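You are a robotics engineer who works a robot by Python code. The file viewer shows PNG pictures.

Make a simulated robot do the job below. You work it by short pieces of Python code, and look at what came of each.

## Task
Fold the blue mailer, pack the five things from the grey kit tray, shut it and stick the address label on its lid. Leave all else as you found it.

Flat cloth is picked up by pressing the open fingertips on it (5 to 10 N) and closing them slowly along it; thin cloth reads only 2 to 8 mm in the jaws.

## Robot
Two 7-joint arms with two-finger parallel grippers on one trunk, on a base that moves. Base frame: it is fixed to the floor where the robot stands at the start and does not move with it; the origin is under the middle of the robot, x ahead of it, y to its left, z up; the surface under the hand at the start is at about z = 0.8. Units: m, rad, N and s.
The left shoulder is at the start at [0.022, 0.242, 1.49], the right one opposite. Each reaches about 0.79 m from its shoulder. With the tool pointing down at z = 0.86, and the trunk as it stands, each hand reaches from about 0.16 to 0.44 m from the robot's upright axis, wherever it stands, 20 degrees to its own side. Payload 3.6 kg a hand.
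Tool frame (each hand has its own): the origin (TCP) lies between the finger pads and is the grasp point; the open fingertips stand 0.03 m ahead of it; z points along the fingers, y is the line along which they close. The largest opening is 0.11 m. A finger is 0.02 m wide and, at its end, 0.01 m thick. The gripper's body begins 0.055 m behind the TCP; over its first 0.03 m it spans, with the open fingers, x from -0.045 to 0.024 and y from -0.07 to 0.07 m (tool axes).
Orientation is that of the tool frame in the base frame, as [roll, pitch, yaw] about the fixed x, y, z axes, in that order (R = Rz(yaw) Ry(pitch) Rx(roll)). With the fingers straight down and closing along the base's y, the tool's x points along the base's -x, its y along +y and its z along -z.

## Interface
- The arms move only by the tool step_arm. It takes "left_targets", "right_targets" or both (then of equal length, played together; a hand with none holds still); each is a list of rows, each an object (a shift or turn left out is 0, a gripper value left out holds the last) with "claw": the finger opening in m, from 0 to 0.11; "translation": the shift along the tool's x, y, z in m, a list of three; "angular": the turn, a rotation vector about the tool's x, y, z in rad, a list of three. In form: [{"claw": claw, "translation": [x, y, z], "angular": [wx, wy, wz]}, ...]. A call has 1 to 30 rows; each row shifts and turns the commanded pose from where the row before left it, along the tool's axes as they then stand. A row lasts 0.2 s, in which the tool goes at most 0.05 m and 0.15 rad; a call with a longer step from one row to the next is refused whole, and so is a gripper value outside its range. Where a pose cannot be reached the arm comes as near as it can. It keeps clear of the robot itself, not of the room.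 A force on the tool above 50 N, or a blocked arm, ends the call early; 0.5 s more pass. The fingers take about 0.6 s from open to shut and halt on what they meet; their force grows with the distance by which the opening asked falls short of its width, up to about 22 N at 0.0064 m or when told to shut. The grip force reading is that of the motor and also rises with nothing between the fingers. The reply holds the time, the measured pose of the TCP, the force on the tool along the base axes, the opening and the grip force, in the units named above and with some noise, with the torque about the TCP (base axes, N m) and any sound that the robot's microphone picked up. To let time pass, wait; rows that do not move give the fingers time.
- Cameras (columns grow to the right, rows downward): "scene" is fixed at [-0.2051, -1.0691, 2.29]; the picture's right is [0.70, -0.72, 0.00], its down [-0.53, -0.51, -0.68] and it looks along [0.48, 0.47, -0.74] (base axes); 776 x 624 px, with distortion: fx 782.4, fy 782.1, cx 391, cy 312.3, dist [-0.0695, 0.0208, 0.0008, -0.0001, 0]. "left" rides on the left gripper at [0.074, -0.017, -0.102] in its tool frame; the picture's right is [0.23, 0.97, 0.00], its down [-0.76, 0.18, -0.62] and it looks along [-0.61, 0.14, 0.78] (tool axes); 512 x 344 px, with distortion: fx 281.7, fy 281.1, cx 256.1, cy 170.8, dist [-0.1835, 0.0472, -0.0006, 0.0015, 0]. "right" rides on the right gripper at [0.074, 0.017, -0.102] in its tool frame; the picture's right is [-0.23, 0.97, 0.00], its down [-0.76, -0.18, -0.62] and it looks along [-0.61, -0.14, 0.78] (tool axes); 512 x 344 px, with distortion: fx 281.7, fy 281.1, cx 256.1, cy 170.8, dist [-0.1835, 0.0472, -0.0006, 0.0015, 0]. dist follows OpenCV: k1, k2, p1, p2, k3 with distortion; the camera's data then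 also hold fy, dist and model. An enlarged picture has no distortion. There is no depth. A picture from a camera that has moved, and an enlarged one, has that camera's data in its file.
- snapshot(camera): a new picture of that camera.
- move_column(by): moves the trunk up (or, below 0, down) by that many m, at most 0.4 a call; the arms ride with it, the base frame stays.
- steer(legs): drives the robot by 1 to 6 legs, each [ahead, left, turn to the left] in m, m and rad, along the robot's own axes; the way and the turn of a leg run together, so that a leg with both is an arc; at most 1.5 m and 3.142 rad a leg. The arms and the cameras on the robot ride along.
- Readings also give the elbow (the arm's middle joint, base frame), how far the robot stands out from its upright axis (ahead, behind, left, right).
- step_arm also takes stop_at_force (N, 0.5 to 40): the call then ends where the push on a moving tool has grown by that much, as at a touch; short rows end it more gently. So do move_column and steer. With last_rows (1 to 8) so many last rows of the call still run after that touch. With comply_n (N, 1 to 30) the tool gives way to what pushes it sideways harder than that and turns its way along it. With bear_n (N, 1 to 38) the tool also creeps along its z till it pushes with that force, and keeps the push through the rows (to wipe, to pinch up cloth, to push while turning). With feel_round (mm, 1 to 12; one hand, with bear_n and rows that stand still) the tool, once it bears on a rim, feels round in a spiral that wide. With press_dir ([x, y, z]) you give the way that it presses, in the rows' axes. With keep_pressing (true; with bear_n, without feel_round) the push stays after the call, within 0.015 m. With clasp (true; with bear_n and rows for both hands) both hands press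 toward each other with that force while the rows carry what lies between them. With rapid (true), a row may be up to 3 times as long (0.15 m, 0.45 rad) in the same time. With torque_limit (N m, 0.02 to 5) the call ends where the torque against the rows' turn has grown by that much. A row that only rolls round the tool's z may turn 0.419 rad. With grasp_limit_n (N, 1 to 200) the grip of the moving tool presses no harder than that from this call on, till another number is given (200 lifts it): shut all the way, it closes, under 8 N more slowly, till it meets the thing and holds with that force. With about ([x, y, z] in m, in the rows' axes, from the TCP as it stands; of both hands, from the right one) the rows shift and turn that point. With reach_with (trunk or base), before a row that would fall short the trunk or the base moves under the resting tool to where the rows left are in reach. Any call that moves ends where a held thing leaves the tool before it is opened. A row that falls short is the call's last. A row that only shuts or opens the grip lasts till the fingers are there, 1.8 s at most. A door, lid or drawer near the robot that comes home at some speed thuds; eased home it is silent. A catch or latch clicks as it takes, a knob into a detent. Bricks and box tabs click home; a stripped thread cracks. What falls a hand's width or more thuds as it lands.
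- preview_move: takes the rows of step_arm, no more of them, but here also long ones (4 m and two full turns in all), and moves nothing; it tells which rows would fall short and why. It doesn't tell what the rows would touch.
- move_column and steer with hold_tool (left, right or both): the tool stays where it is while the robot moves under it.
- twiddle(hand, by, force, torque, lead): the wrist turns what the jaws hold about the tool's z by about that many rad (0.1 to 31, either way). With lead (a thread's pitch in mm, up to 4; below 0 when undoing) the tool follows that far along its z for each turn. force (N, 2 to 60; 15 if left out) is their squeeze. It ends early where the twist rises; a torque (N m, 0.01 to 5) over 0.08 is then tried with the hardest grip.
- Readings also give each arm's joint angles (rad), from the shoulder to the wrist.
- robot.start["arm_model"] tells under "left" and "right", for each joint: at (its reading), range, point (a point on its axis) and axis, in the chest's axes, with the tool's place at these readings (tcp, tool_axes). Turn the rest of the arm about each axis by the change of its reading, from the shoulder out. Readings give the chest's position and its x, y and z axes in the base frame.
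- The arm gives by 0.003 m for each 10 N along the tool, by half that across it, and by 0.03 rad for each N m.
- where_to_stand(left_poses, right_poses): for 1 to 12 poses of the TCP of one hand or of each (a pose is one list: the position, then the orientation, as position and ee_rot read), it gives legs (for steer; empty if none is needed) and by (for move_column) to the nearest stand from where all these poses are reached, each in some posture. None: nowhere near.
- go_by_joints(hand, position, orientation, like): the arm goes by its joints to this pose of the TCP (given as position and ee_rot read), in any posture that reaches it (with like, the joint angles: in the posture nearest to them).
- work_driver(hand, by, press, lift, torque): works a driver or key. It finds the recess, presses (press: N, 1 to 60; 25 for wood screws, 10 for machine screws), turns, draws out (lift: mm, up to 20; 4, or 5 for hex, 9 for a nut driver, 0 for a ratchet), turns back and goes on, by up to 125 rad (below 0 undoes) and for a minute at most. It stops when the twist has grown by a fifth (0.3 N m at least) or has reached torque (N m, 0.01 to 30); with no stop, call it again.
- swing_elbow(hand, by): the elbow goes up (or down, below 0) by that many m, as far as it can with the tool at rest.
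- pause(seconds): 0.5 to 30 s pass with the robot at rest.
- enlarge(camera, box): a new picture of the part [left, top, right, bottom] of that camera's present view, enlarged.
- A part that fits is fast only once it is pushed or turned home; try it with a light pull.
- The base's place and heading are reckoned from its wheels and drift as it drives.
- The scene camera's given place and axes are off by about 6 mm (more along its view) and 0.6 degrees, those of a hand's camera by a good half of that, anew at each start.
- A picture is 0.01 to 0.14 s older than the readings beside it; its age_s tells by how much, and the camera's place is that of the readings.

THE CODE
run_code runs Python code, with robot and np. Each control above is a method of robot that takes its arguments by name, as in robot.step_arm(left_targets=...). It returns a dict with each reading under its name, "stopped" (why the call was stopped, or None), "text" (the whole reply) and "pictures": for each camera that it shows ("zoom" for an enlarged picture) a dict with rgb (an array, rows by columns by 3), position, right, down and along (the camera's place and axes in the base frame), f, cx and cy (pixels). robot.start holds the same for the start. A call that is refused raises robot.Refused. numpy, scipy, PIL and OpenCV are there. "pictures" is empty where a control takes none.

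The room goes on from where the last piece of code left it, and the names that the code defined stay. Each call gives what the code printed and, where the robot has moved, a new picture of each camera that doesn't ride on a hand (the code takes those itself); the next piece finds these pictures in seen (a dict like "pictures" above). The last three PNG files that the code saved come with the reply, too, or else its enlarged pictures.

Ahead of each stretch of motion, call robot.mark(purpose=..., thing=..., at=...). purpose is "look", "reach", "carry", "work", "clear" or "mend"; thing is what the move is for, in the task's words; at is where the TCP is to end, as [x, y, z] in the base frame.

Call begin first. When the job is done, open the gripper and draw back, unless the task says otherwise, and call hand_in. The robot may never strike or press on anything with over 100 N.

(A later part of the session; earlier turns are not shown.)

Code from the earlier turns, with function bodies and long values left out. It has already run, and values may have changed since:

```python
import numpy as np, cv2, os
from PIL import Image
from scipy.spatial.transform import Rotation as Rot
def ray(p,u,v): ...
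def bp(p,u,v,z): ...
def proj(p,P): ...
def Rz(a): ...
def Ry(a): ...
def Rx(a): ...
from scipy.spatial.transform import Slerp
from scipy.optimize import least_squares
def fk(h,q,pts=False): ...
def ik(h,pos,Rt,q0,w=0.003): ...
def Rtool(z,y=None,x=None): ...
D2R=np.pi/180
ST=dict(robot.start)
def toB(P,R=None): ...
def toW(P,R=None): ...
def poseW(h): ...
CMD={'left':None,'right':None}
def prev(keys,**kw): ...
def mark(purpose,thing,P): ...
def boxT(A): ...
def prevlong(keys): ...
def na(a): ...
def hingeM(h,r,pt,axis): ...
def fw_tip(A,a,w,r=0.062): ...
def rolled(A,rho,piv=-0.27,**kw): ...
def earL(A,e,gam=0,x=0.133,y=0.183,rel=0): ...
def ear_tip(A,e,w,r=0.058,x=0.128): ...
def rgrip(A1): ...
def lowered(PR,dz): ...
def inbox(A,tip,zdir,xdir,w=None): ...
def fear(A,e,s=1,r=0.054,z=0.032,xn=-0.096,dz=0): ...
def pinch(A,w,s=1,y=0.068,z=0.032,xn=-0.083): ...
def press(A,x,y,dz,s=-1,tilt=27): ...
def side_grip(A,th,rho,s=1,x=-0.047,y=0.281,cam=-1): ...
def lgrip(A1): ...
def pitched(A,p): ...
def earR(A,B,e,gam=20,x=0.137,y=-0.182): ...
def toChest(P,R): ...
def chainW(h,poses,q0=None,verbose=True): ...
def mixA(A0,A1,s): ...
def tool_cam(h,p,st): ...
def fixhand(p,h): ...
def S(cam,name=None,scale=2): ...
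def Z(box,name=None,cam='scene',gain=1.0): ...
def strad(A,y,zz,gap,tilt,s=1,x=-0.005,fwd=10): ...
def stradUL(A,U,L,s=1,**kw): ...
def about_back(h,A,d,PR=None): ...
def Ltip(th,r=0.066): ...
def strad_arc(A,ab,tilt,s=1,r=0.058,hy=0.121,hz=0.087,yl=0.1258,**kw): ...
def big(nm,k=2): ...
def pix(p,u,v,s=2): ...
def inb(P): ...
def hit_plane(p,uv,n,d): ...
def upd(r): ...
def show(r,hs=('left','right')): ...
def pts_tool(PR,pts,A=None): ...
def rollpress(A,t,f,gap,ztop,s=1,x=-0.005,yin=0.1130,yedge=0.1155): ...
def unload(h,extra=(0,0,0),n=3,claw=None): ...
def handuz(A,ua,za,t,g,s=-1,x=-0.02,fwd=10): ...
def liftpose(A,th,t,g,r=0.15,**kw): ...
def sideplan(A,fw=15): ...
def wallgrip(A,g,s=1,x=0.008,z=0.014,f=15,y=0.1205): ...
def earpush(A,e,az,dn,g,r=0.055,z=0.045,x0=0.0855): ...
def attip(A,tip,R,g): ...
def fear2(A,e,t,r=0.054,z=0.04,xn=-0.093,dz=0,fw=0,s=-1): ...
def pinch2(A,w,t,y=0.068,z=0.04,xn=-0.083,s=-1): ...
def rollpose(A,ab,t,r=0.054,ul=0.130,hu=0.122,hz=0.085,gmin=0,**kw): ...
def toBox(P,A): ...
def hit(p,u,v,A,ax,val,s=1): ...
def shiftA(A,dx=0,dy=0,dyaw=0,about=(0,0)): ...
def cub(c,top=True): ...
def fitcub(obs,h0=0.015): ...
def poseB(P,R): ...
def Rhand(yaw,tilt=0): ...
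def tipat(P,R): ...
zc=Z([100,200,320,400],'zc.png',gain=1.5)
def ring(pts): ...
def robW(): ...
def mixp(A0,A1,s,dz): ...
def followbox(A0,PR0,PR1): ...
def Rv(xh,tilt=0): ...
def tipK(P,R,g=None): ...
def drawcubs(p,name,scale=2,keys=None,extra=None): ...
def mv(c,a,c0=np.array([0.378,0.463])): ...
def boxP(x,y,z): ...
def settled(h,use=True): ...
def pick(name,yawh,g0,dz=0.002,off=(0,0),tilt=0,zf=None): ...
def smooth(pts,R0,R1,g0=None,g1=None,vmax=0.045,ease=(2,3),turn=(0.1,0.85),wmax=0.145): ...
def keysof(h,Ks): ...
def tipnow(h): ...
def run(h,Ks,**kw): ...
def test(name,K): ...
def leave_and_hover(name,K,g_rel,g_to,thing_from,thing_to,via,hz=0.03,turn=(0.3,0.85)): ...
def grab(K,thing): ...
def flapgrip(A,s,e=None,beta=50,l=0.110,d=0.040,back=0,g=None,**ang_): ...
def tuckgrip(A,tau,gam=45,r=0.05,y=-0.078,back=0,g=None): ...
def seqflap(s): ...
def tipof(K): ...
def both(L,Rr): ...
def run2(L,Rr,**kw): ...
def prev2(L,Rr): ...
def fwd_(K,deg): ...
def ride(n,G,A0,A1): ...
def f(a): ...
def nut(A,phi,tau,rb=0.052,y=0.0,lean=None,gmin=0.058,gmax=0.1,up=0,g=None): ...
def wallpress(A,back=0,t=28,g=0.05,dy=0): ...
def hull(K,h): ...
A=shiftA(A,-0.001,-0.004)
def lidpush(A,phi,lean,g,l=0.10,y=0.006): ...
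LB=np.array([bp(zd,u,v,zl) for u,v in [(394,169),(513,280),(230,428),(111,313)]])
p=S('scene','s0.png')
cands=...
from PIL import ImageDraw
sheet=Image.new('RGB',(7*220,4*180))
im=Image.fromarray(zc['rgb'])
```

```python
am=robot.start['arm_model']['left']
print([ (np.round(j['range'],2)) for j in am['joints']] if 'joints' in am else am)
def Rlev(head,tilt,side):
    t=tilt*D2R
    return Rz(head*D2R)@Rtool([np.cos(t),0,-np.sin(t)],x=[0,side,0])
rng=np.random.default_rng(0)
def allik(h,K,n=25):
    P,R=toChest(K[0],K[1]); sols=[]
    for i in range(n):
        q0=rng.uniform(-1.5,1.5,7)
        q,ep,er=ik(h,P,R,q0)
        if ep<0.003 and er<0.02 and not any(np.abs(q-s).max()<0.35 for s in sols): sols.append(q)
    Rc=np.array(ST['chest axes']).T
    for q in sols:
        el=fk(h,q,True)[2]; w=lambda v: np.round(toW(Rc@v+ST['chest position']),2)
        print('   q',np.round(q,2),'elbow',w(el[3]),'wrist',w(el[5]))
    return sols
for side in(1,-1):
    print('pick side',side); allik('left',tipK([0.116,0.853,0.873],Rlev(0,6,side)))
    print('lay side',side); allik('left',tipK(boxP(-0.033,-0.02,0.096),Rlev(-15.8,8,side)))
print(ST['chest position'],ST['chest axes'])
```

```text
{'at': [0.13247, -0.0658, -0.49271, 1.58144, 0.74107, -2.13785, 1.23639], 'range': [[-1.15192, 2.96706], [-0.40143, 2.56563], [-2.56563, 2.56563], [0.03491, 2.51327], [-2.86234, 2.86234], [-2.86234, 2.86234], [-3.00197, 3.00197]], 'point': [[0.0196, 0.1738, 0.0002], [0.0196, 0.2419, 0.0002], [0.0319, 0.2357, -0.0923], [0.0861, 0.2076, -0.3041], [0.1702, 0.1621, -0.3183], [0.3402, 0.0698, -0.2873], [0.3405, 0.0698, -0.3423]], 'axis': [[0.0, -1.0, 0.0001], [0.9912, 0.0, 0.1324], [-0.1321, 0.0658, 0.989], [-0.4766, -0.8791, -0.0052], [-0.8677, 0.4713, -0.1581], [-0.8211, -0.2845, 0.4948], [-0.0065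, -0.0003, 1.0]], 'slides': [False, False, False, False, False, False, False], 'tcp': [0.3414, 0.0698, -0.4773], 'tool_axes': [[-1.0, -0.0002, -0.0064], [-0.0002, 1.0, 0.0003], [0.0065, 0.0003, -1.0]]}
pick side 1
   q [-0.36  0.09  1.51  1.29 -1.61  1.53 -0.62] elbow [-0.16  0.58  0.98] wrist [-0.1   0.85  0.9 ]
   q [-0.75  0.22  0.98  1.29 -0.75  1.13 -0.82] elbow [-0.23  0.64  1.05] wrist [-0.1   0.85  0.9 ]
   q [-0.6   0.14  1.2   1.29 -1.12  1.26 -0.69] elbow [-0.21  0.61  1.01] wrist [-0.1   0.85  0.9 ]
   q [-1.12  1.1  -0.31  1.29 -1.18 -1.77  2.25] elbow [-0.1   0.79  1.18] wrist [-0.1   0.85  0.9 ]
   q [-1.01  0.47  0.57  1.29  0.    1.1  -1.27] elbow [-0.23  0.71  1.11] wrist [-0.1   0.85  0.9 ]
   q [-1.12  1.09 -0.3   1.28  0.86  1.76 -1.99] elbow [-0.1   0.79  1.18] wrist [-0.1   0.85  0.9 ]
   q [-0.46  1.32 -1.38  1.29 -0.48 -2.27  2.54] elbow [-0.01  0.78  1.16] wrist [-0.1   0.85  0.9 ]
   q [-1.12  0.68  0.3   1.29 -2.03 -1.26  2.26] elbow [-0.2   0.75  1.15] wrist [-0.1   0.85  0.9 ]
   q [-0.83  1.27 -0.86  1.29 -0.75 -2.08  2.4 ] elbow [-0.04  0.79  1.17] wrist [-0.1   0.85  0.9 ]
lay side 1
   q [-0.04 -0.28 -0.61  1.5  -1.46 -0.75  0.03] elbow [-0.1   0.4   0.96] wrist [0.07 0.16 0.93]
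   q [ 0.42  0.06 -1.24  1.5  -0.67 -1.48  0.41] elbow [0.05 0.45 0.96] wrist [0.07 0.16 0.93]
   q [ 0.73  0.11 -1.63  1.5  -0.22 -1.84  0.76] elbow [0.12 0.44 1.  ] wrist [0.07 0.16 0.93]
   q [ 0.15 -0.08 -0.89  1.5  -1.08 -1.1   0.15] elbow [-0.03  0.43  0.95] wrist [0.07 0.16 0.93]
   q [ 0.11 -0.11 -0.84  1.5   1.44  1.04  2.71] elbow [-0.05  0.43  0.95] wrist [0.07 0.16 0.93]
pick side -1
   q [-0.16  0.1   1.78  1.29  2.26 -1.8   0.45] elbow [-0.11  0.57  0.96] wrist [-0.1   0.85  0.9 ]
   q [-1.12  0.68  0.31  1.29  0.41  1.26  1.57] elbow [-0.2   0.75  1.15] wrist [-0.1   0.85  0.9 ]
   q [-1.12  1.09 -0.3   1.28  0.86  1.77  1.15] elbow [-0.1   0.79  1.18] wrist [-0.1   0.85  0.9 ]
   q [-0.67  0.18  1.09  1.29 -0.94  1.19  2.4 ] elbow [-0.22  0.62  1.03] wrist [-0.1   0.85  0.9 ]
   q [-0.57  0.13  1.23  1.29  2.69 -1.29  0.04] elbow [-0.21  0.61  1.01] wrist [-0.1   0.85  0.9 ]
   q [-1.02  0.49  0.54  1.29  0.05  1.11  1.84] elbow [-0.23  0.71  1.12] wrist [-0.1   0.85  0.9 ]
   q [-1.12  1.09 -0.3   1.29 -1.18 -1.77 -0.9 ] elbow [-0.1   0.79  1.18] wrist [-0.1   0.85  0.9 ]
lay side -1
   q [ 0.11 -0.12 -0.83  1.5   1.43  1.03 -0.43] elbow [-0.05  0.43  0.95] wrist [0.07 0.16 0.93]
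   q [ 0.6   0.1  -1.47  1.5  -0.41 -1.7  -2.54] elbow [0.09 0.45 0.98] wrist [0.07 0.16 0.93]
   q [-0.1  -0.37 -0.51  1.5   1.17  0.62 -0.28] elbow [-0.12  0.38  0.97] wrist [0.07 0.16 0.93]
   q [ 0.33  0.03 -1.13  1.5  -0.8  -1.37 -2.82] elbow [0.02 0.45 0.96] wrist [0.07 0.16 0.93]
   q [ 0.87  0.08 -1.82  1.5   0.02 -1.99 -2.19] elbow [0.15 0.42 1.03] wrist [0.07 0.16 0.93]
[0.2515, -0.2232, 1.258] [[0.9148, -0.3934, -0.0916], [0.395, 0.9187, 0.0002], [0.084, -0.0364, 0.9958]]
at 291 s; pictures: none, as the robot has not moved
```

```python
CMD['left']=None;CMD['right']=None
P0,R0=poseW('left'); t0=P0+0.03*R0[:,2]
print(t0)
for side in (1,-1):
    Rp=Rlev(0,6,side); Rl=Rlev(-15.8,8,side)
    mid=Slerp([0,1],Rot.from_matrix([R0,Rp]))(0.55).as_matrix()
    Ks=[tipK(t0+[0,0.01,0.06],R0),tipK([0.22,0.62,0.97],mid),tipK([0.06,0.85,0.93],Rp),tipK([0.06,0.853,0.875],Rp),tipK([0.116,0.853,0.873],Rp),tipK([0.09,0.853,0.96],Rp),
        tipK([0.22,0.6,0.98],Rlev(-5,8,side)),tipK([0.28,0.3,0.96],Rl),tipK(boxP(-0.033,-0.02,0.096),Rl),tipK(boxP(-0.07,-0.02,0.096),Rl)]
    print('side',side); prevlong([{'left':K} for K in Ks]); chainW('left',Ks)
```

```text
[0.3569 0.232  0.885 ]
side 1
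rows 10 | left hand would fall short: row 8, 9 (row 8: the arm would meet the robot's body; short by 0.226 m and 0.14 rad; another posture of the arm reaches the last pose; with reach_with the robot looks for a place from which the rows are in reach)
left err 0.000 0.00 q [ 1.31  0.7  -1.41  1.51  2.04 -1.33 -0.46] elbow [0.23 0.59 1.17] wrist [0.39 0.34 1.14]
left err 0.000 0.00 q [ 1.37  2.23 -2.06  2.43  0.37 -0.27 -0.32] elbow [-0.13  0.79  1.29] wrist [0.07 0.68 1.12]
left err 0.045 0.08 q [ 1.68  2.54 -2.54  1.51 -2.18 -1.18  2.42] elbow [-0.23  0.74  1.23] wrist [-0.13  0.88  0.99]
left err 0.063 0.11 q [ 2.51  2.54 -2.54  0.39 -2.55 -1.9   2.97] elbow [-0.14  0.71  1.06] wrist [-0.15  0.93  0.86]
left err 0.046 0.09 q [ 2.06  2.54 -2.54  1.24 -2.54 -1.1   2.59] elbow [-0.21  0.74  1.14] wrist [-0.08  0.9   0.93]
left err 0.016 0.03 q [ 1.65  2.54 -2.54  1.6  -2.07 -1.15  2.3 ] elbow [-0.23  0.75  1.24] wrist [-0.12  0.86  1.  ]
left err 0.043 0.09 q [ 1.81  2.54 -2.54  2.42 -1.32 -0.4   0.83] elbow [-0.23  0.74  1.2 ] wrist [0.01 0.66 1.06]
left err 0.000 0.00 q [ 0.73  0.77 -1.68  2.22 -0.24 -1.92  0.77] elbow [0.14 0.63 1.06] wrist [0.07 0.36 0.99]
left err 0.000 0.00 q [ 0.74  0.11 -1.65  1.5  -0.2  -1.86  0.77] elbow [0.12 0.44 1.  ] wrist [0.07 0.16 0.93]
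left err 0.000 0.00 q [ 0.67  0.12 -1.66  1.58 -0.23 -1.95  0.77] elbow [0.11 0.44 0.99] wrist [0.03 0.17 0.93]
side -1
rows 10 | left hand would fall short: row 8, 9, 10 (row 8: the arm would meet the robot's body; short by 0.217 m and 0.14 rad; another posture of the arm reaches the last pose; with reach_with the robot looks for a place from which the rows are in reach)
left err 0.000 0.00 q [ 1.31  0.7  -1.41  1.51  2.04 -1.33 -0.46] elbow [0.23 0.59 1.17] wrist [0.39 0.34 1.14]
left err 0.001 0.01 q [ 2.29  2.54 -2.39  1.78  2.83 -1.27 -0.72] elbow [-0.17  0.73  1.09] wrist [0.09 0.8  1.01]
left err 0.081 0.15 q [ 2.94  2.54 -0.57  0.61  2.28 -2.83  0.87] elbow [-0.09  0.7   1.03] wrist [-0.18  0.94  0.9 ]
left err 0.057 0.11 q [ 2.94  2.54 -0.35  0.42  1.82 -2.61  0.44] elbow [-0.09  0.7   1.02] wrist [-0.17  0.91  0.85]
left err 0.063 0.13 q [ 2.94  2.54 -0.9   0.29  2.05 -2.2   0.15] elbow [-0.08  0.7   1.03] wrist [-0.11  0.92  0.84]
left err 0.092 0.18 q [ 2.94  2.54 -0.84  0.72  2.36 -2.62  0.86] elbow [-0.08  0.7   1.03] wrist [-0.15  0.97  0.95]
left err 0.043 0.09 q [ 1.81  2.54 -2.54  2.41  1.61  0.4   0.63] elbow [-0.23  0.74  1.2 ] wrist [0.01 0.66 1.06]
left err 0.000 0.00 q [ 0.9   0.74 -1.88  2.22  1.64  2.07 -0.46] elbow [0.17 0.62 1.08] wrist [0.07 0.36 0.99]
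left err 0.000 0.00 q [ 0.85  0.09 -1.79  1.5   1.83  1.97 -0.37] elbow [0.15 0.42 1.02] wrist [0.07 0.16 0.93]
left err 0.000 0.00 q [ 0.79  0.1  -1.81  1.58  1.7   2.09 -0.47] elbow [0.13 0.43 1.01] wrist [0.03 0.17 0.93]
at 291 s; pictures: scene
```

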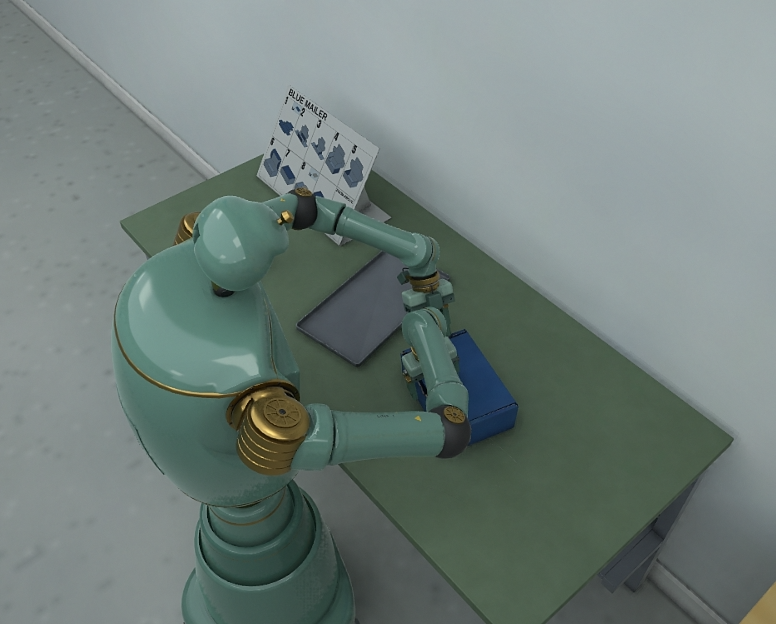

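```python
side=1
Rp=Rlev(0,6,side); Rl=Rlev(-15.8,8,side)
sl=Slerp([0,1],Rot.from_matrix([R0,Rp]))
for nm,vias,back in [
 ('wide',[tipK([0.37,0.42,0.96],sl(0.5).as_matrix()),tipK([0.27,0.64,0.96],sl(0.9).as_matrix())],[tipK([0.27,0.66,0.96],Rlev(0,8,side)),tipK([0.38,0.42,0.95],Rlev(-5,8,side)),tipK([0.33,0.2,0.94],Rl)]),
 ('wide2',[tipK([0.37,0.42,0.96],sl(0.5).as_matrix()),tipK([0.27,0.64,0.96],sl(0.9).as_matrix())],[tipK([0.27,0.66,0.96],Rlev(-10,8,side)),tipK([0.38,0.42,0.95],Rlev(-25,8,side)),tipK([0.33,0.2,0.94],Rlev(-25,8,side))])]:
    Ks=[tipK(t0+[0,0.01,0.05],R0)]+vias+[tipK([0.08,0.82,0.93],Rp),tipK([0.07,0.853,0.875],Rp),tipK([0.116,0.853,0.873],Rp),tipK([0.11,0.853,0.93],Rp)]+back+[tipK(boxP(-0.033,-0.02,0.096),Rl),tipK(boxP(-0.07,-0.02,0.096),Rl)]
    print(nm); r=prevlong([{'left':K} for K in Ks]); chainW('left',Ks)
print(r.keys())
def pose6(K):
    Pb,Rb_=toB(K[0],K[1]); return list(map(float,Pb))+list(map(float,Rot.from_matrix(Rb_).as_euler('xyz')))
w=robot.where_to_stand(left_poses=[pose6(tipK([0.07,0.853,0.875],Rp)),pose6(tipK([0.116,0.853,0.873],Rp)),pose6(tipK(boxP(-0.033,-0.02,0.096),Rl)),pose6(tipK(boxP(-0.07,-0.02,0.096),Rl))])
print(w['text'])
print('scene cam W',p['position'])
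```

```text
wide
rows 12 | every row is in reach
left err 0.000 0.00 q [ 1.29  0.69 -1.41  1.49  2.03 -1.31 -0.48] elbow [0.23 0.58 1.17] wrist [0.39 0.34 1.13]
left err 0.000 0.00 q [ 1.01  1.3  -1.36  2.22  0.77 -1.05  0.13] elbow [0.12 0.74 1.19] wrist [0.23 0.48 1.12]
left err 0.000 0.00 q [ 0.64  1.72 -1.86  2.25 -0.69 -1.48  1.4 ] elbow [0.02 0.79 1.27] wrist [0.06 0.65 1.02]
left err 0.000 0.00 q [-0.16  1.45 -1.89  1.61 -0.   -2.83  2.85] elbow [0.01 0.79 1.2 ] wrist [-0.14  0.82  0.95]
left err 0.000 0.00 q [-0.19  1.25 -1.89  1.26  0.03 -2.72  2.93] elbow [-0.01  0.78  1.14] wrist [-0.15  0.85  0.9 ]
left err 0.000 0.00 q [ 0.03  1.3  -2.03  1.29 -0.12 -2.51  2.76] elbow [0.01 0.77 1.15] wrist [-0.1   0.85  0.9 ]
left err 0.000 0.00 q [ 0.02  1.48 -2.03  1.51 -0.14 -2.6   2.78] elbow [0.02 0.79 1.2 ] wrist [-0.11  0.85  0.95]
left err 0.000 0.00 q [ 0.26  1.65 -1.56  2.16 -0.61 -1.74  1.55] elbow [0.04 0.79 1.25] wrist [0.05 0.66 0.99]
left err 0.000 0.00 q [ 0.63  1.03 -1.4   2.08 -0.29 -1.6   0.8 ] elbow [0.12 0.7  1.1 ] wrist [0.16 0.44 0.98]
left err 0.000 0.00 q [ 0.7   0.46 -1.48  1.86 -0.27 -1.7   0.59] elbow [0.14 0.54 1.02] wrist [0.12 0.26 0.97]
left err 0.000 0.00 q [ 0.64  0.11 -1.53  1.5  -0.35 -1.75  0.65] elbow [0.1  0.44 0.99] wrist [0.07 0.16 0.93]
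left err 0.000 0.00 q [ 0.57  0.12 -1.54  1.58 -0.38 -1.83  0.65] elbow [0.09 0.45 0.98] wrist [0.03 0.17 0.93]
wide2
rows 12 | every row is in reach
left err 0.000 0.00 q [ 1.29  0.69 -1.41  1.49  2.03 -1.31 -0.48] elbow [0.23 0.58 1.17] wrist [0.39 0.34 1.13]
left err 0.000 0.00 q [ 1.01  1.3  -1.36  2.22  0.77 -1.05  0.13] elbow [0.12 0.74 1.19] wrist [0.23 0.48 1.12]
left err 0.000 0.00 q [ 0.64  1.72 -1.86  2.25 -0.69 -1.48  1.4 ] elbow [0.02 0.79 1.27] wrist [0.06 0.65 1.02]
left err 0.000 0.00 q [-0.16  1.45 -1.89  1.61 -0.   -2.83  2.85] elbow [0.01 0.79 1.2 ] wrist [-0.14  0.82  0.95]
left err 0.000 0.00 q [-0.19  1.25 -1.89  1.26  0.03 -2.72  2.93] elbow [-0.01  0.78  1.14] wrist [-0.15  0.85  0.9 ]
left err 0.000 0.00 q [ 0.03  1.3  -2.03  1.29 -0.12 -2.51  2.76] elbow [0.01 0.77 1.15] wrist [-0.1   0.85  0.9 ]
left err 0.000 0.00 q [ 0.02  1.48 -2.03  1.51 -0.14 -2.6   2.78] elbow [0.02 0.79 1.2 ] wrist [-0.11  0.85  0.95]
left err 0.000 0.00 q [ 0.21  1.69 -1.53  2.07 -0.85 -1.61  1.64] elbow [0.04 0.79 1.27] wrist [0.06 0.7  0.99]
left err 0.000 0.00 q [ 0.58  1.22 -1.36  2.04 -0.73 -1.04  0.84] elbow [0.1  0.74 1.14] wrist [0.18 0.51 0.98]
left err 0.000 0.00 q [ 0.62  0.55 -1.38  1.91 -0.43 -1.38  0.42] elbow [0.13 0.58 1.02] wrist [0.13 0.29 0.97]
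left err 0.000 0.00 q [ 0.51  0.09 -1.37  1.5  -0.53 -1.6   0.51] elbow [0.07 0.45 0.97] wrist [0.07 0.16 0.93]
left err 0.000 0.00 q [ 0.44  0.11 -1.39  1.58 -0.57 -1.67  0.51] elbow [0.05 0.46 0.96] wrist [0.03 0.17 0.93]
dict_keys(['stopped', 'text', 'every row is in reach', 'pictures'])
legs: [[-0.075, -0.075, 0.0]]
by: -0.2
scene cam W [-0.5022 -0.623   2.29  ]
at 291 s; pictures: scene
```

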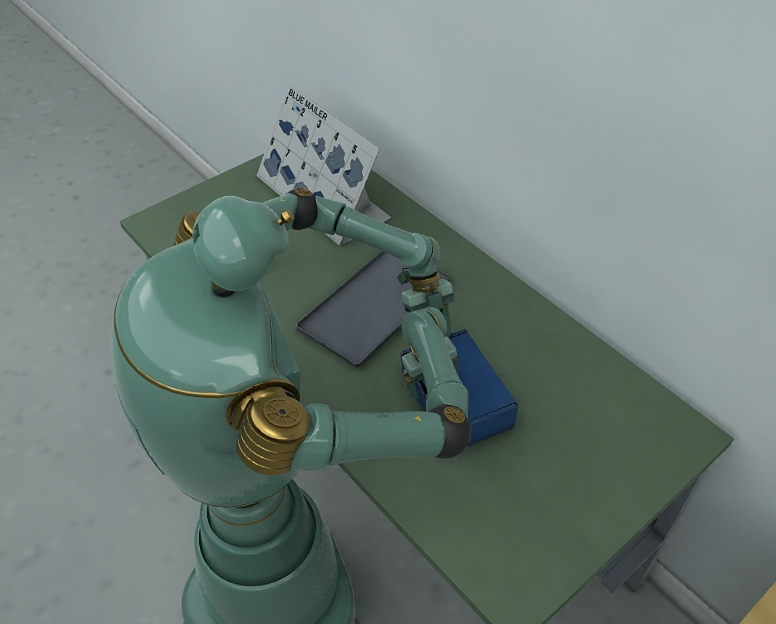

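```python
CMD['right']=None
Pr,Rr0=poseW('right'); tr0=Pr+0.03*Rr0[:,2]
print(toBox(tr0,A))
Rb,tb=boxT(A)
Rr1=Rb@Rtool([np.sin(12*D2R),0,-np.cos(12*D2R)],x=[0,-1,0])
park=boxP(0.0,-0.105,0.145)
Ks=smooth([tr0,tr0+[0,0,0.045],park],Rr0,Rr1,ST['right_finger_gap'],0.0,vmax=0.035,ease=(3,3),turn=(0.3,1.0))
print(len(Ks)); prev(keysof('right',Ks),v=0.0499,w=0.1499)
mark('clear','mailer lid',Ks[-1][0])
r=run('right',Ks)
show(r,['left'])
pr=S('right','r0.png'); pl=S('left','l0.png')
zz=Z([370,290,550,460],'z.png',gain=1.3)
```

```text
[-0.0574  0.0067  0.0745]
8
rows 8 | every row is in reach
t 293.4 stopped: None
  right p [0.2826 0.0123 0.9676] z [ 0.19 -0.05 -0.98] F [-0.3  0.1  0.2] T [ 0.01 -0.01 -0.02] gap 0.0 g 17.0 q [ 1.39  0.48 -1.5   1.62  1.67 -1.72  0.07]
t 293.4 stopped: None
  left p [0.3608 0.2459 0.9114] z [-0.13 -0.46 -0.88] F [-0.   1.3 12.2] T [-0.1   0.25  0.  ] gap 0.0493 g 0.0 q [ 1.21  0.63 -1.42  1.4   1.96 -1.24 -0.56]
at 293 s; pictures: scene, r0.png, l0.png, z.png
```

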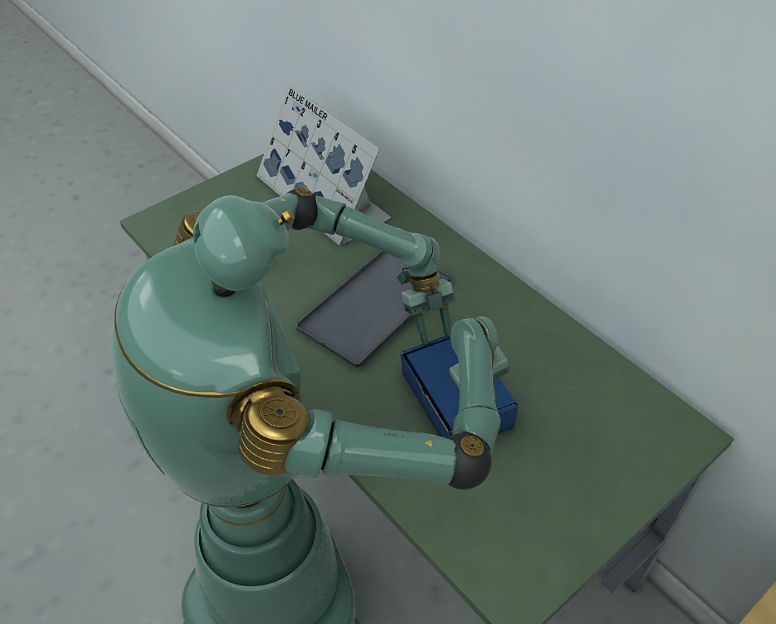

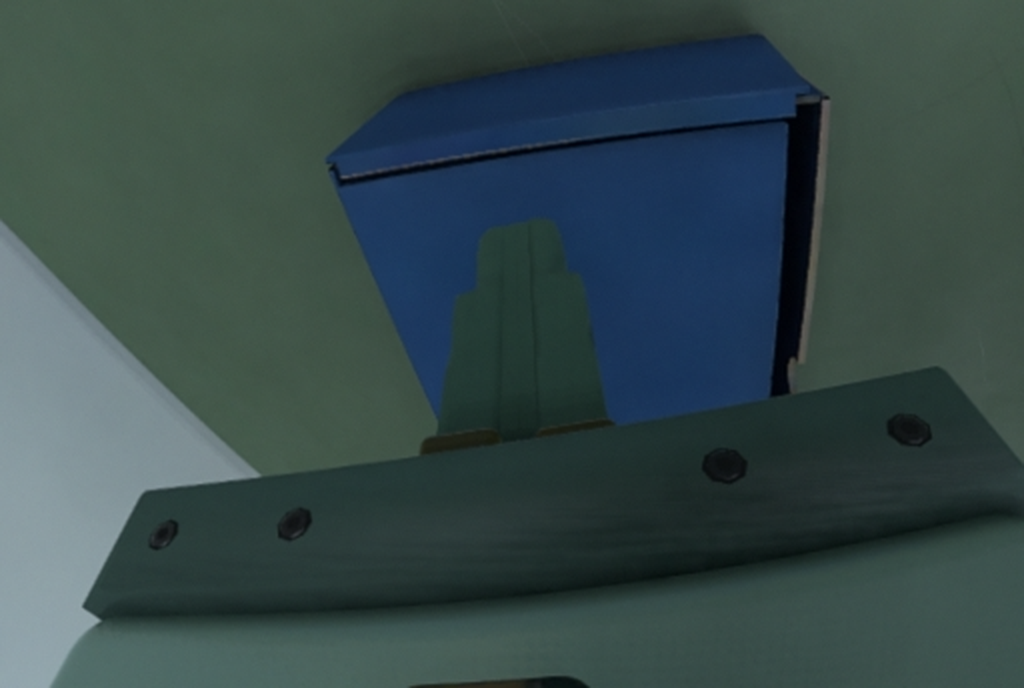

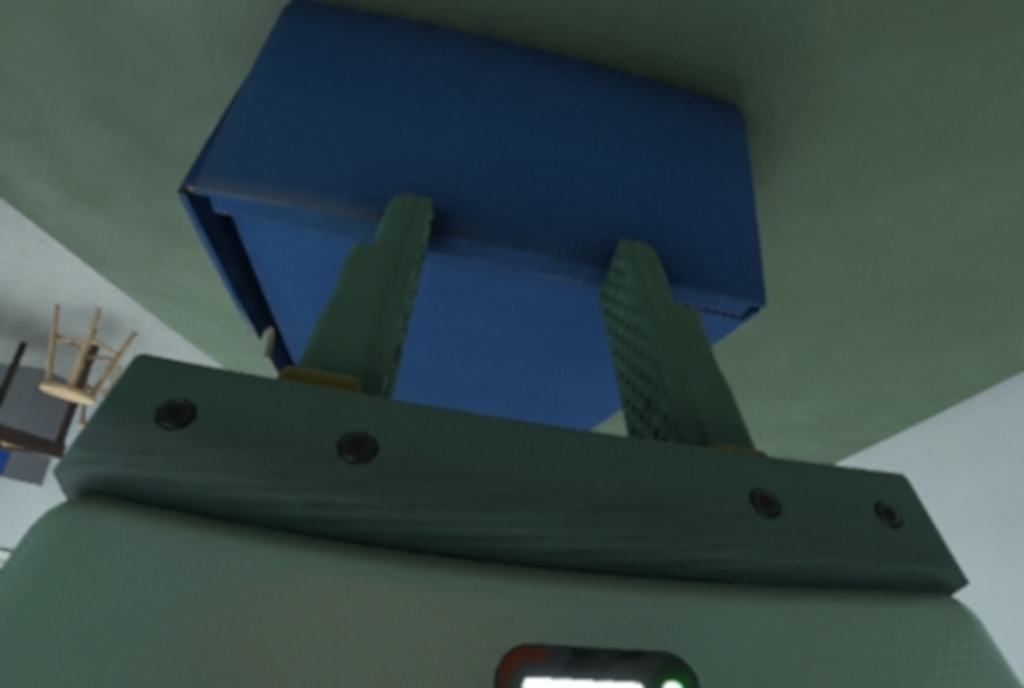

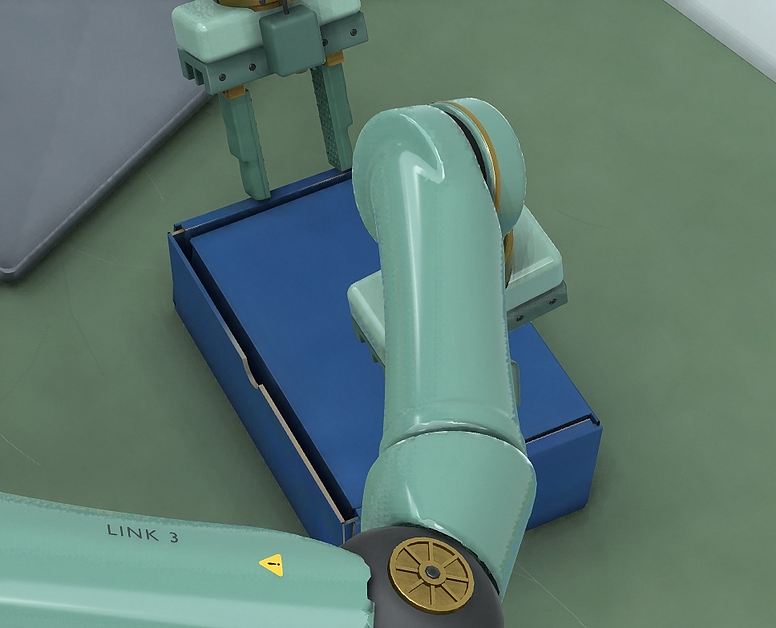

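```python
CMD['left']=None
P0,R0=poseW('left'); t0=P0+0.03*R0[:,2]
Rp=Rlev(0,6,1)
Ks=smooth([t0,t0+[0.006,0.025,0.055],[0.37,0.42,0.965],[0.27,0.64,0.965],[0.062,0.848,0.928]],R0,Rp,ST['left_finger_gap'],0.024,vmax=0.045,ease=(3,3),turn=(0.07,0.68))
def worldhull(K,h): return np.array(hull(K,h))@K[1].T+K[0]
def dbox(Pts,lo,hi): 
    d=np.maximum(np.maximum(np.array(lo)-Pts,Pts-np.array(hi)),0); return np.linalg.norm(d,axis=1).min()
for K in Ks:
    H=worldhull(K,'left'); print(np.round(tipof(K),3),'minz %.3f'%H[:,2].min(),'disp %.3f'%dbox(H,[0.095,0.79,0.8],[0.245,0.915,0.875]),'sign %.3f'%dbox(H,[0.42,0.70,0.8],[0.7,1.15,1.2]))
r=prev(keysof('left',Ks),v=0.0499,w=0.1499)
if 'every row is in reach' in r['text']:
    mark('reach','address label',Ks[-1][0])
    r=run('left',Ks)
    print(toW(ST['left_elbow']) if 'left_elbow' in ST else [k for k in ST if 'elbow' in k])
    pl=S('left','l0.png'); plA=pl
```

```text
[0.358 0.236 0.894] minz 0.889 disp 0.430 sign 0.314
[0.36  0.245 0.912] minz 0.907 disp 0.428 sign 0.305
[0.363 0.264 0.935] minz 0.929 disp 0.418 sign 0.286
[0.365 0.302 0.947] minz 0.938 disp 0.387 sign 0.256
[0.367 0.342 0.953] minz 0.941 disp 0.354 sign 0.222
[0.368 0.381 0.959] minz 0.944 disp 0.321 sign 0.192
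[0.365 0.421 0.963] minz 0.946 disp 0.286 sign 0.172
[0.352 0.459 0.965] minz 0.945 disp 0.251 sign 0.162
[0.336 0.495 0.965] minz 0.944 disp 0.218 sign 0.166
[0.319 0.532 0.965] minz 0.943 disp 0.187 sign 0.172
[0.303 0.568 0.965] minz 0.942 disp 0.157 sign 0.159
[0.286 0.605 0.965] minz 0.931 disp 0.127 sign 0.150
[0.266 0.639 0.964] minz 0.916 disp 0.099 sign 0.156
[0.24 0.67 0.96] minz 0.901 disp 0.072 sign 0.178
[0.212 0.698 0.955] minz 0.892 disp 0.058 sign 0.206
[0.184 0.726 0.95 ] minz 0.887 disp 0.042 sign 0.234
[0.156 0.754 0.945] minz 0.882 disp 0.034 sign 0.262
[0.128 0.782 0.94 ] minz 0.877 disp 0.040 sign 0.290
[0.1   0.81  0.935] minz 0.872 disp 0.038 sign 0.318
[0.079 0.831 0.931] minz 0.868 disp 0.039 sign 0.339
[0.067 0.843 0.929] minz 0.866 disp 0.044 sign 0.351
[0.062 0.848 0.928] minz 0.865 disp 0.047 sign 0.356
rows 22 | every row is in reach
t 298.3 stopped: None
  left p [0.0311 0.8471 0.9298] z [ 1.  -0.  -0.1] F [-0.4 -0.4 -0.2] T [-0.01 -0.01 -0.01] gap 0.0236 g 0.0 q [-0.49  1.4  -1.59  1.47  0.05 -2.88  2.99]
[-0.0065  0.7903  1.1862]
at 298 s; pictures: scene, l0.png
```

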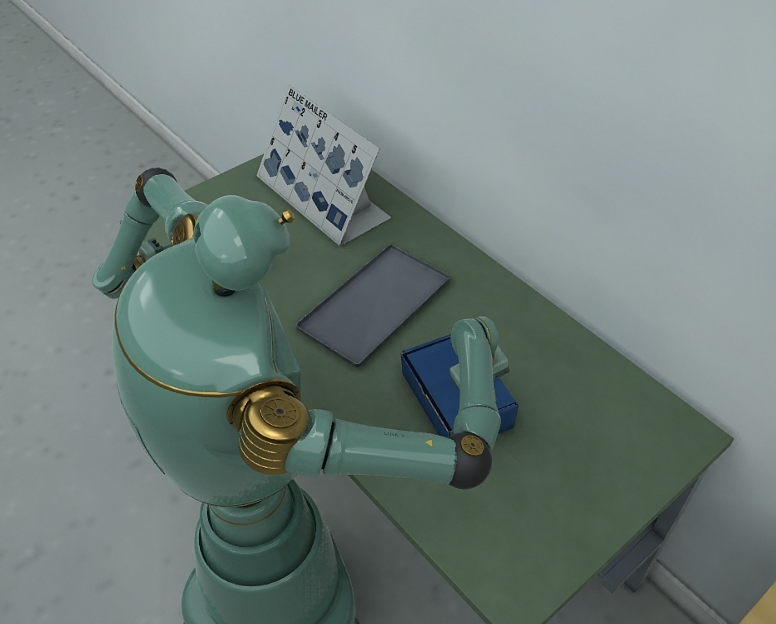

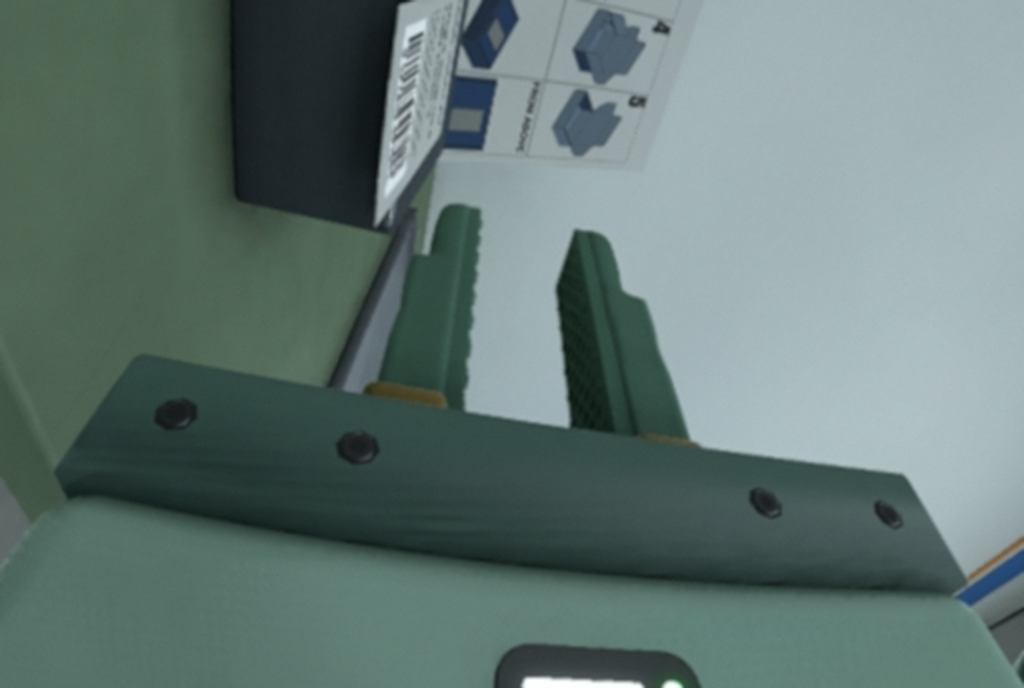

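```python
Kl=settled('left'); print(Kl, tipof(Kl))
zA=Z([100,0,280,125],'z.png',cam='left',gain=1.3); print(zA['rgb'].shape)
def drawpts(p,Pts,name,k=3,gain=1.3,close=True):
    im=Image.fromarray(np.clip(p['rgb']*gain,0,255).astype(np.uint8)); im=im.resize((im.width*k,im.height*k),Image.BICUBIC); d=ImageDraw.Draw(im)
    for poly in Pts:
        uv=(proj(p,np.array(poly))+0.5)*k-0.5
        for i in range(len(uv)):
            d.ellipse([uv[i,0]-3,uv[i,1]-3,uv[i,0]+3,uv[i,1]+3],outline=(255,0,0))
            if len(uv)>1: d.line([tuple(uv[i]),tuple(uv[(i+1)%len(uv)])],fill=(255,0,0))
    im.save(name)
drawpts(zA,[LB],'z.png')
print(proj(zA,LB)*3)
```

```text
(array([0.0319, 0.8476, 0.9278]), array([[ 0.0025,  0.0964,  0.9953],
       [ 1.    , -0.0076, -0.0018],
       [ 0.0074,  0.9953, -0.0964]])) [0.0618 0.8475 0.9249]
(346, 512, 3)
[[1091.0264   70.6156]
 [1014.263   671.0627]
 [ 775.7936 1052.425 ]
 [ 820.4369  217.5633]]
at 298 s; pictures: z.png
```

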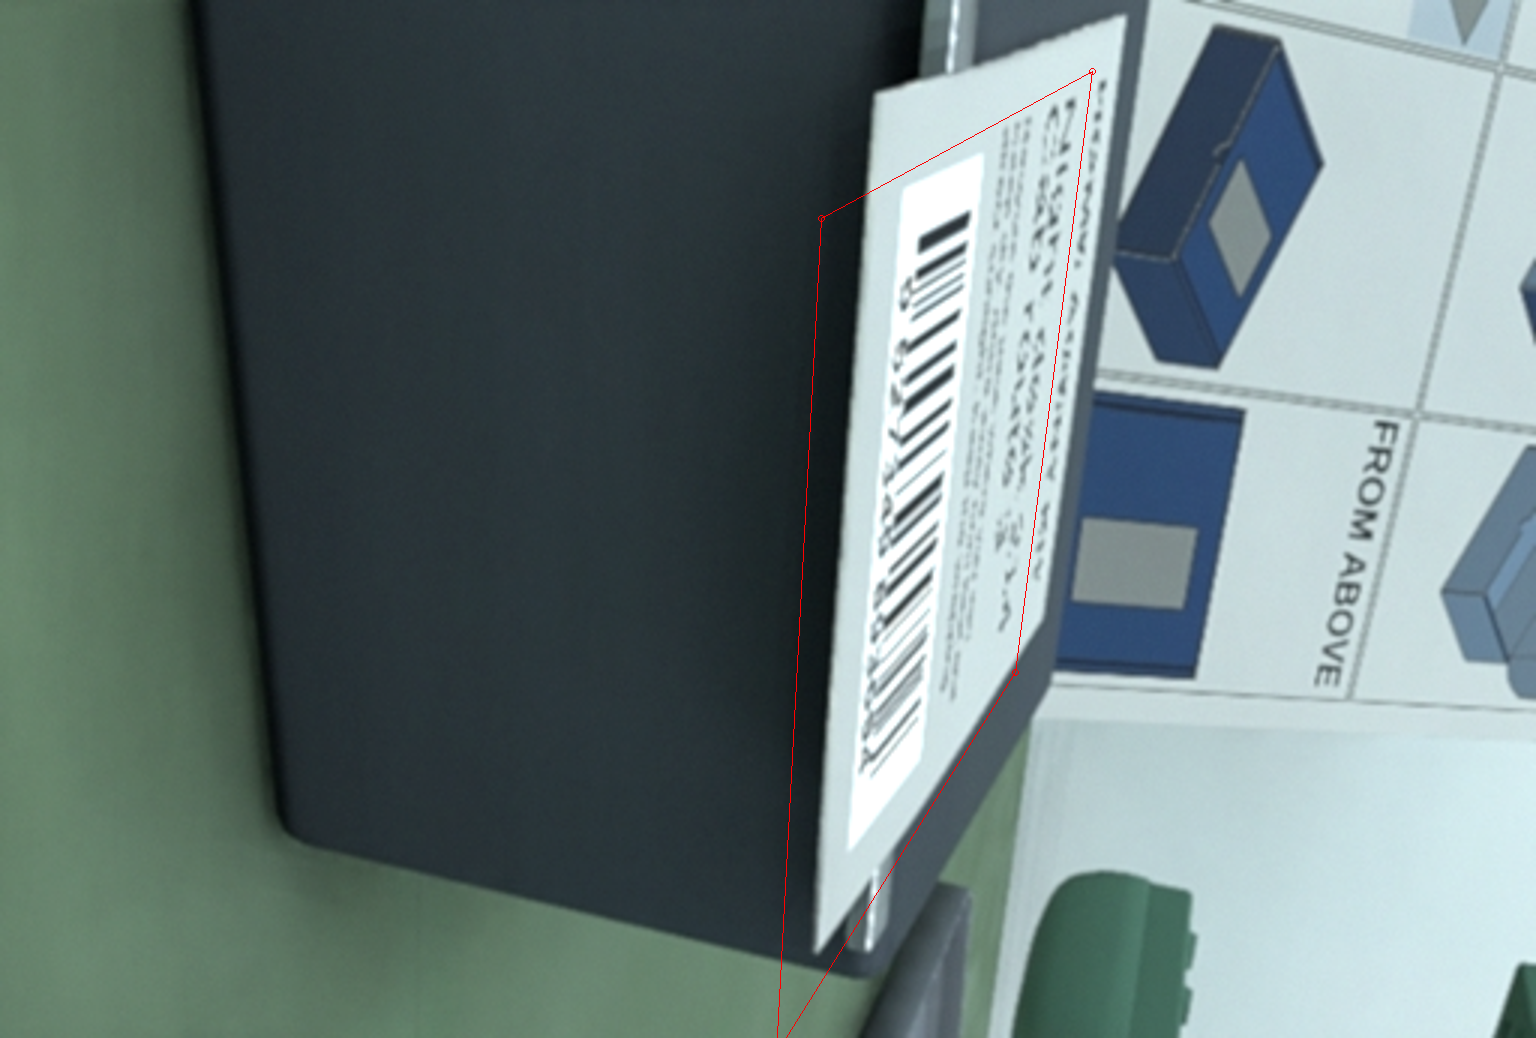

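```python
obsA=(np.array([[1126,14],[1045,617],[815,955],[876,93]])+0.5)/3-0.5
def labpts(x,L=0.114,Wd=0.075):
    c=np.array([[L,Wd/2,0],[L,-Wd/2,0],[0,-Wd/2,0],[0,Wd/2,0]])
    R=Rz(x[3]*D2R)
    if len(x)>4: R=R@Ry(x[4]*D2R)@Rx(x[5]*D2R)
    return c@R.T+x[:3]
for x0 in ([0.1,0.85,0.873,0],[0.1,0.85,0.873,0,0,0]):
    s=least_squares(lambda x:(proj(zA,labpts(x))-obsA).ravel(),np.array(x0,float)); print(s.x,np.round(s.fun,1))
s=least_squares(lambda x:(proj(zA,labpts(x[:4],L=x[4]))-obsA).ravel(),np.array([0.1,0.85,0.873,0,0.114])); print(s.x,np.round(s.fun,1))
f=lambda u,v,z: bp(zA,(u+.5)/3-.5,(v+.5)/3-.5,z)
print('bottom front edge',f(187,0,0.8),f(275,810,0.8))
for z in (0.872,0.874,0.876): print(z,'bar',f(920,40,z),f(870,950,z),'corners',f(815,955,z),f(876,93,z))
print(zA['position'])
```

```text
[ 0.1037  0.8578  0.8747 -0.452 ] [-0.9 -0.3 -1.2 -0.1  0.3  0.4  1.  -0.1]
[ 0.1041  0.8577  0.8745 -0.4228 -0.3163 -0.1141] [ 0.  0. -0. -0.  0.  0. -0. -0.]
[ 0.1037  0.8578  0.8746 -0.5987  0.1159] [-0.4  0.3 -0.7 -0.8 -0.1  0.5  0.7 -0.2]
bottom front edge [0.1404 0.8827 0.8   ] [0.1396 0.8015 0.8   ]
0.872 bar [0.1269 0.8967 0.872 ] [0.1388 0.8027 0.872 ] corners [0.1136 0.8146 0.872 ] [0.1136 0.8939 0.872 ]
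0.874 bar [0.1186 0.8977 0.874 ] [0.1301 0.8076 0.874 ] corners [0.1058 0.819  0.874 ] [0.1059 0.895  0.874 ]
0.876 bar [0.1104 0.8987 0.876 ] [0.1213 0.8125 0.876 ] corners [0.0981 0.8234 0.876 ] [0.0982 0.8961 0.876 ]
[-0.0713  0.9202  0.92  ]
at 298 s; pictures: none, as the robot has not moved
```

```python
Kl=settled('left'); t1=tipof(Kl)
Rg=Rlev(-0.5,4,1)
Ks=smooth([t1,[0.070,0.8565,0.8775],[0.094,0.8573,0.8748]],Kl[1],Rg,0.024,0.024,vmax=0.02,ease=(2,3),turn=(0.0,0.7))
for K in Ks:
    H=worldhull(K,'left'); print(np.round(tipof(K),3),'minz %.3f'%H[:,2].min())
r=prev(keysof('left',Ks+[tipK([0.122,0.857,0.875],Rg)]),v=0.0499,w=0.1499)
if 'every row is in reach' in r['text']:
    mark('reach','address label',tipK([0.122,0.857,0.875],Rg)[0])
    r=run('left',Ks)
    print(toW(ST['left_elbow']))
    Kl=settled('left'); print(Kl,tipof(Kl))
    pl=S('left','l0.png')
    zB2=Z([170,10,350,160],'z.png',cam='left',gain=1.3)
    drawpts(zB2,[labpts(np.array([0.1045,0.8575,0.8745,-0.45]))],'z.png')
```

```text
[0.063 0.848 0.92 ] minz 0.856
[0.064 0.85  0.909] minz 0.845
[0.067 0.853 0.894] minz 0.829
[0.074 0.856 0.88 ] minz 0.814
[0.084 0.857 0.876] minz 0.810
[0.091 0.857 0.875] minz 0.809
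[0.094 0.857 0.875] minz 0.809
rows 8 | every row is in reach
t 300.0 stopped: None
  left p [0.064  0.8578 0.8783] z [ 1.   -0.01 -0.07] F [-0.6 -0.4 -0.2] T [ 0.01  0.01 -0.01] gap 0.0236 g 0.2 q [-0.42  1.27 -1.49  1.23 -0.31 -2.45  2.7 ]
[-0.0214  0.7794  1.153 ]
(array([0.064 , 0.8578, 0.877 ]), array([[ 0.0049,  0.071 ,  0.9975],
       [ 1.    , -0.0047, -0.0046],
       [ 0.0044,  0.9975, -0.071 ]])) [0.0939 0.8577 0.8749]
at 300 s; pictures: scene, l0.png, z.png
```

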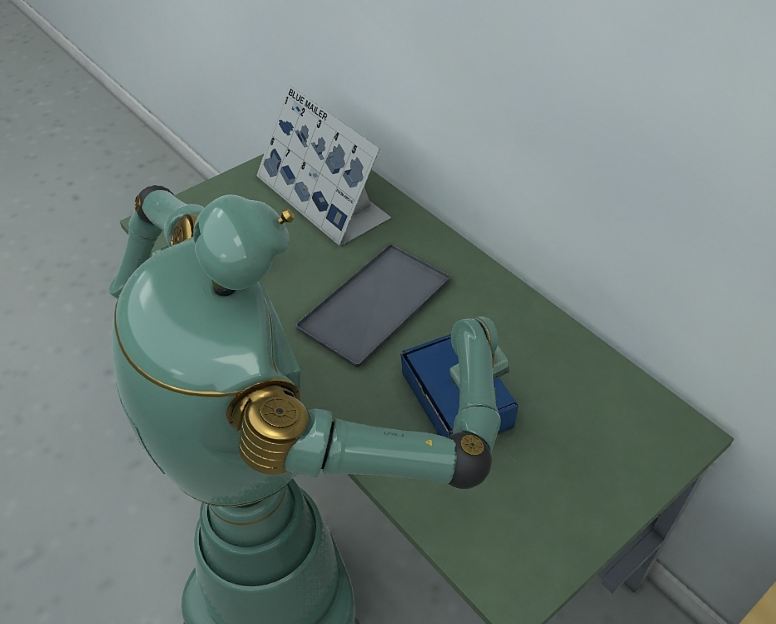

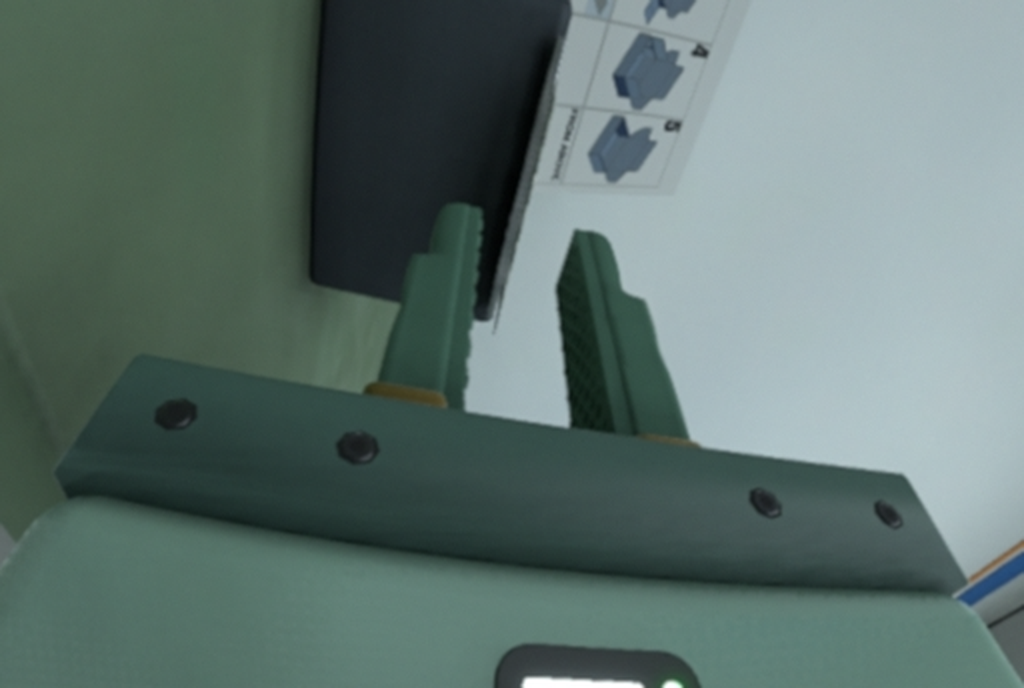

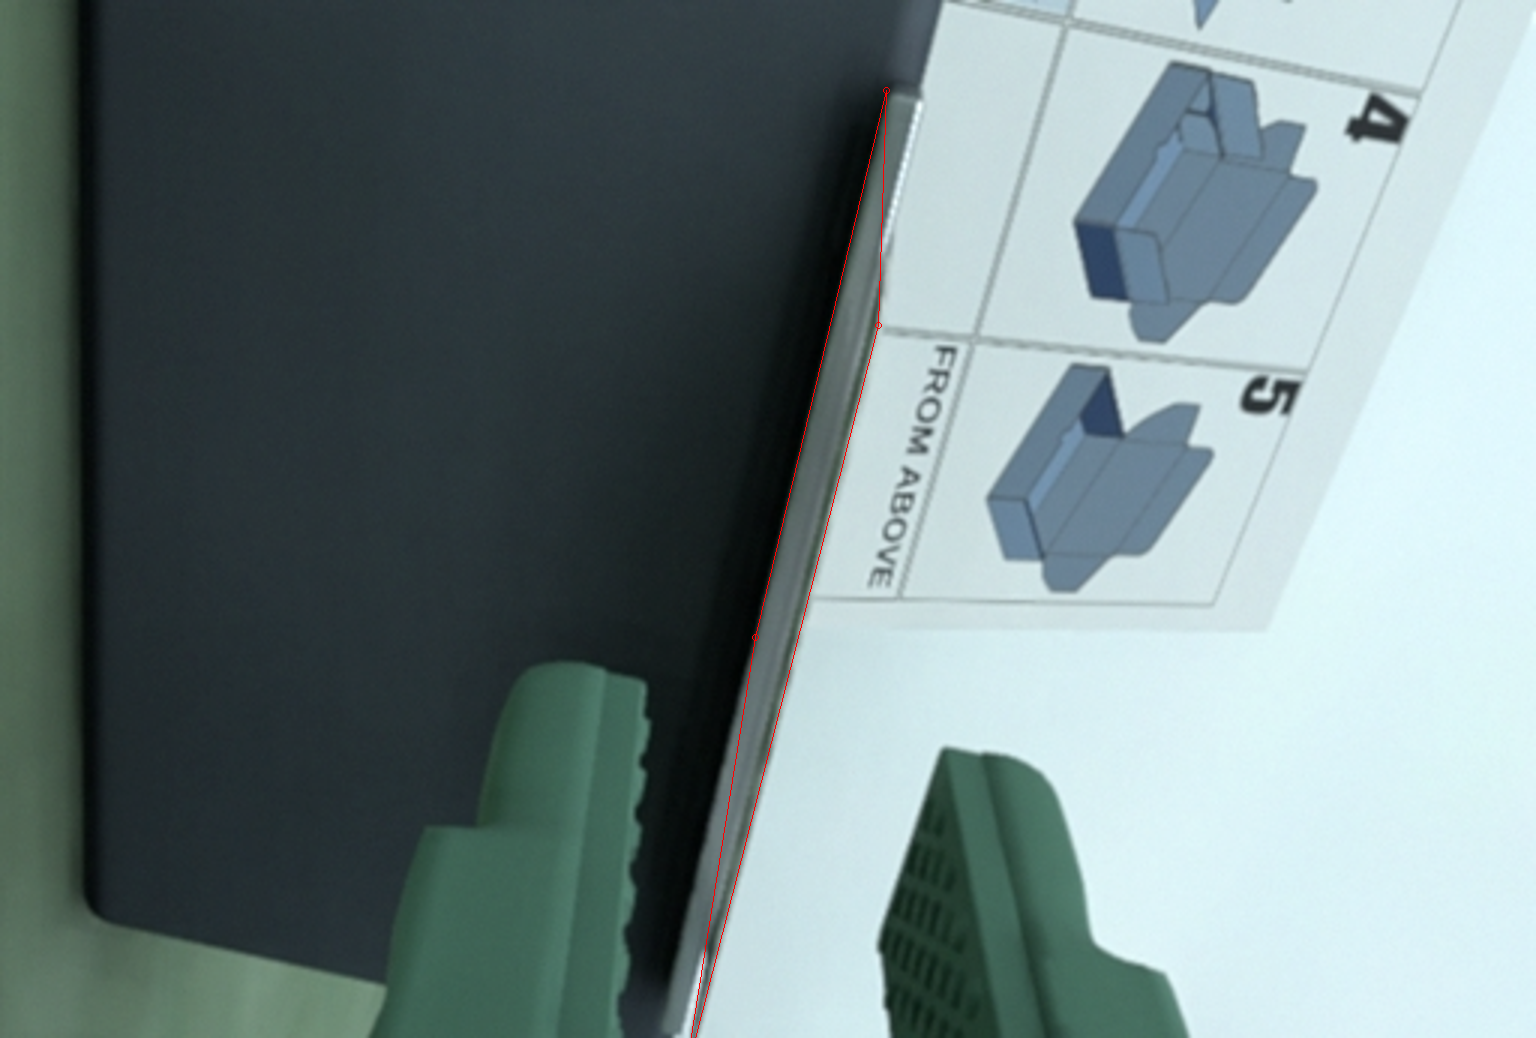

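```python
fp=np.array([[0.01,-0.0118,0.03],[0.01,0.0118,0.03],[-0.01,0.0118,0.03]])@Kl[1].T+Kl[0]
print((proj(zB2,fp)+.5)*3-.5, 'observed (647,682) (943,748) (880,945)')
zC=Z([215,130,285,180],'z.png',cam='left',gain=1.5)
drawpts(zC,[labpts(np.array([0.1045,0.8575,0.8745,-0.45]))[2:3]],'z.png',gain=1.5)
def tri(obs):
    Aq=np.zeros((3,3)); b=np.zeros(3)
    for p_,u,v in obs:
        o,r_=ray(p_,(u+.5)/3-.5,(v+.5)/3-.5); r_=r_/np.linalg.norm(r_); M=np.eye(3)-np.outer(r_,r_); Aq+=M; b+=M@o
    return np.linalg.solve(Aq,b)
print('bar end',tri([(zA,870,951),(zB2,686,1036)]))
```

```text
[[649.5756 680.6366]
 [933.3027 740.4899]
 [868.3326 940.6943]] observed (647,682) (943,748) (880,945)
bar end [0.1277 0.8088 0.8746]
at 300 s; pictures: z.png
```

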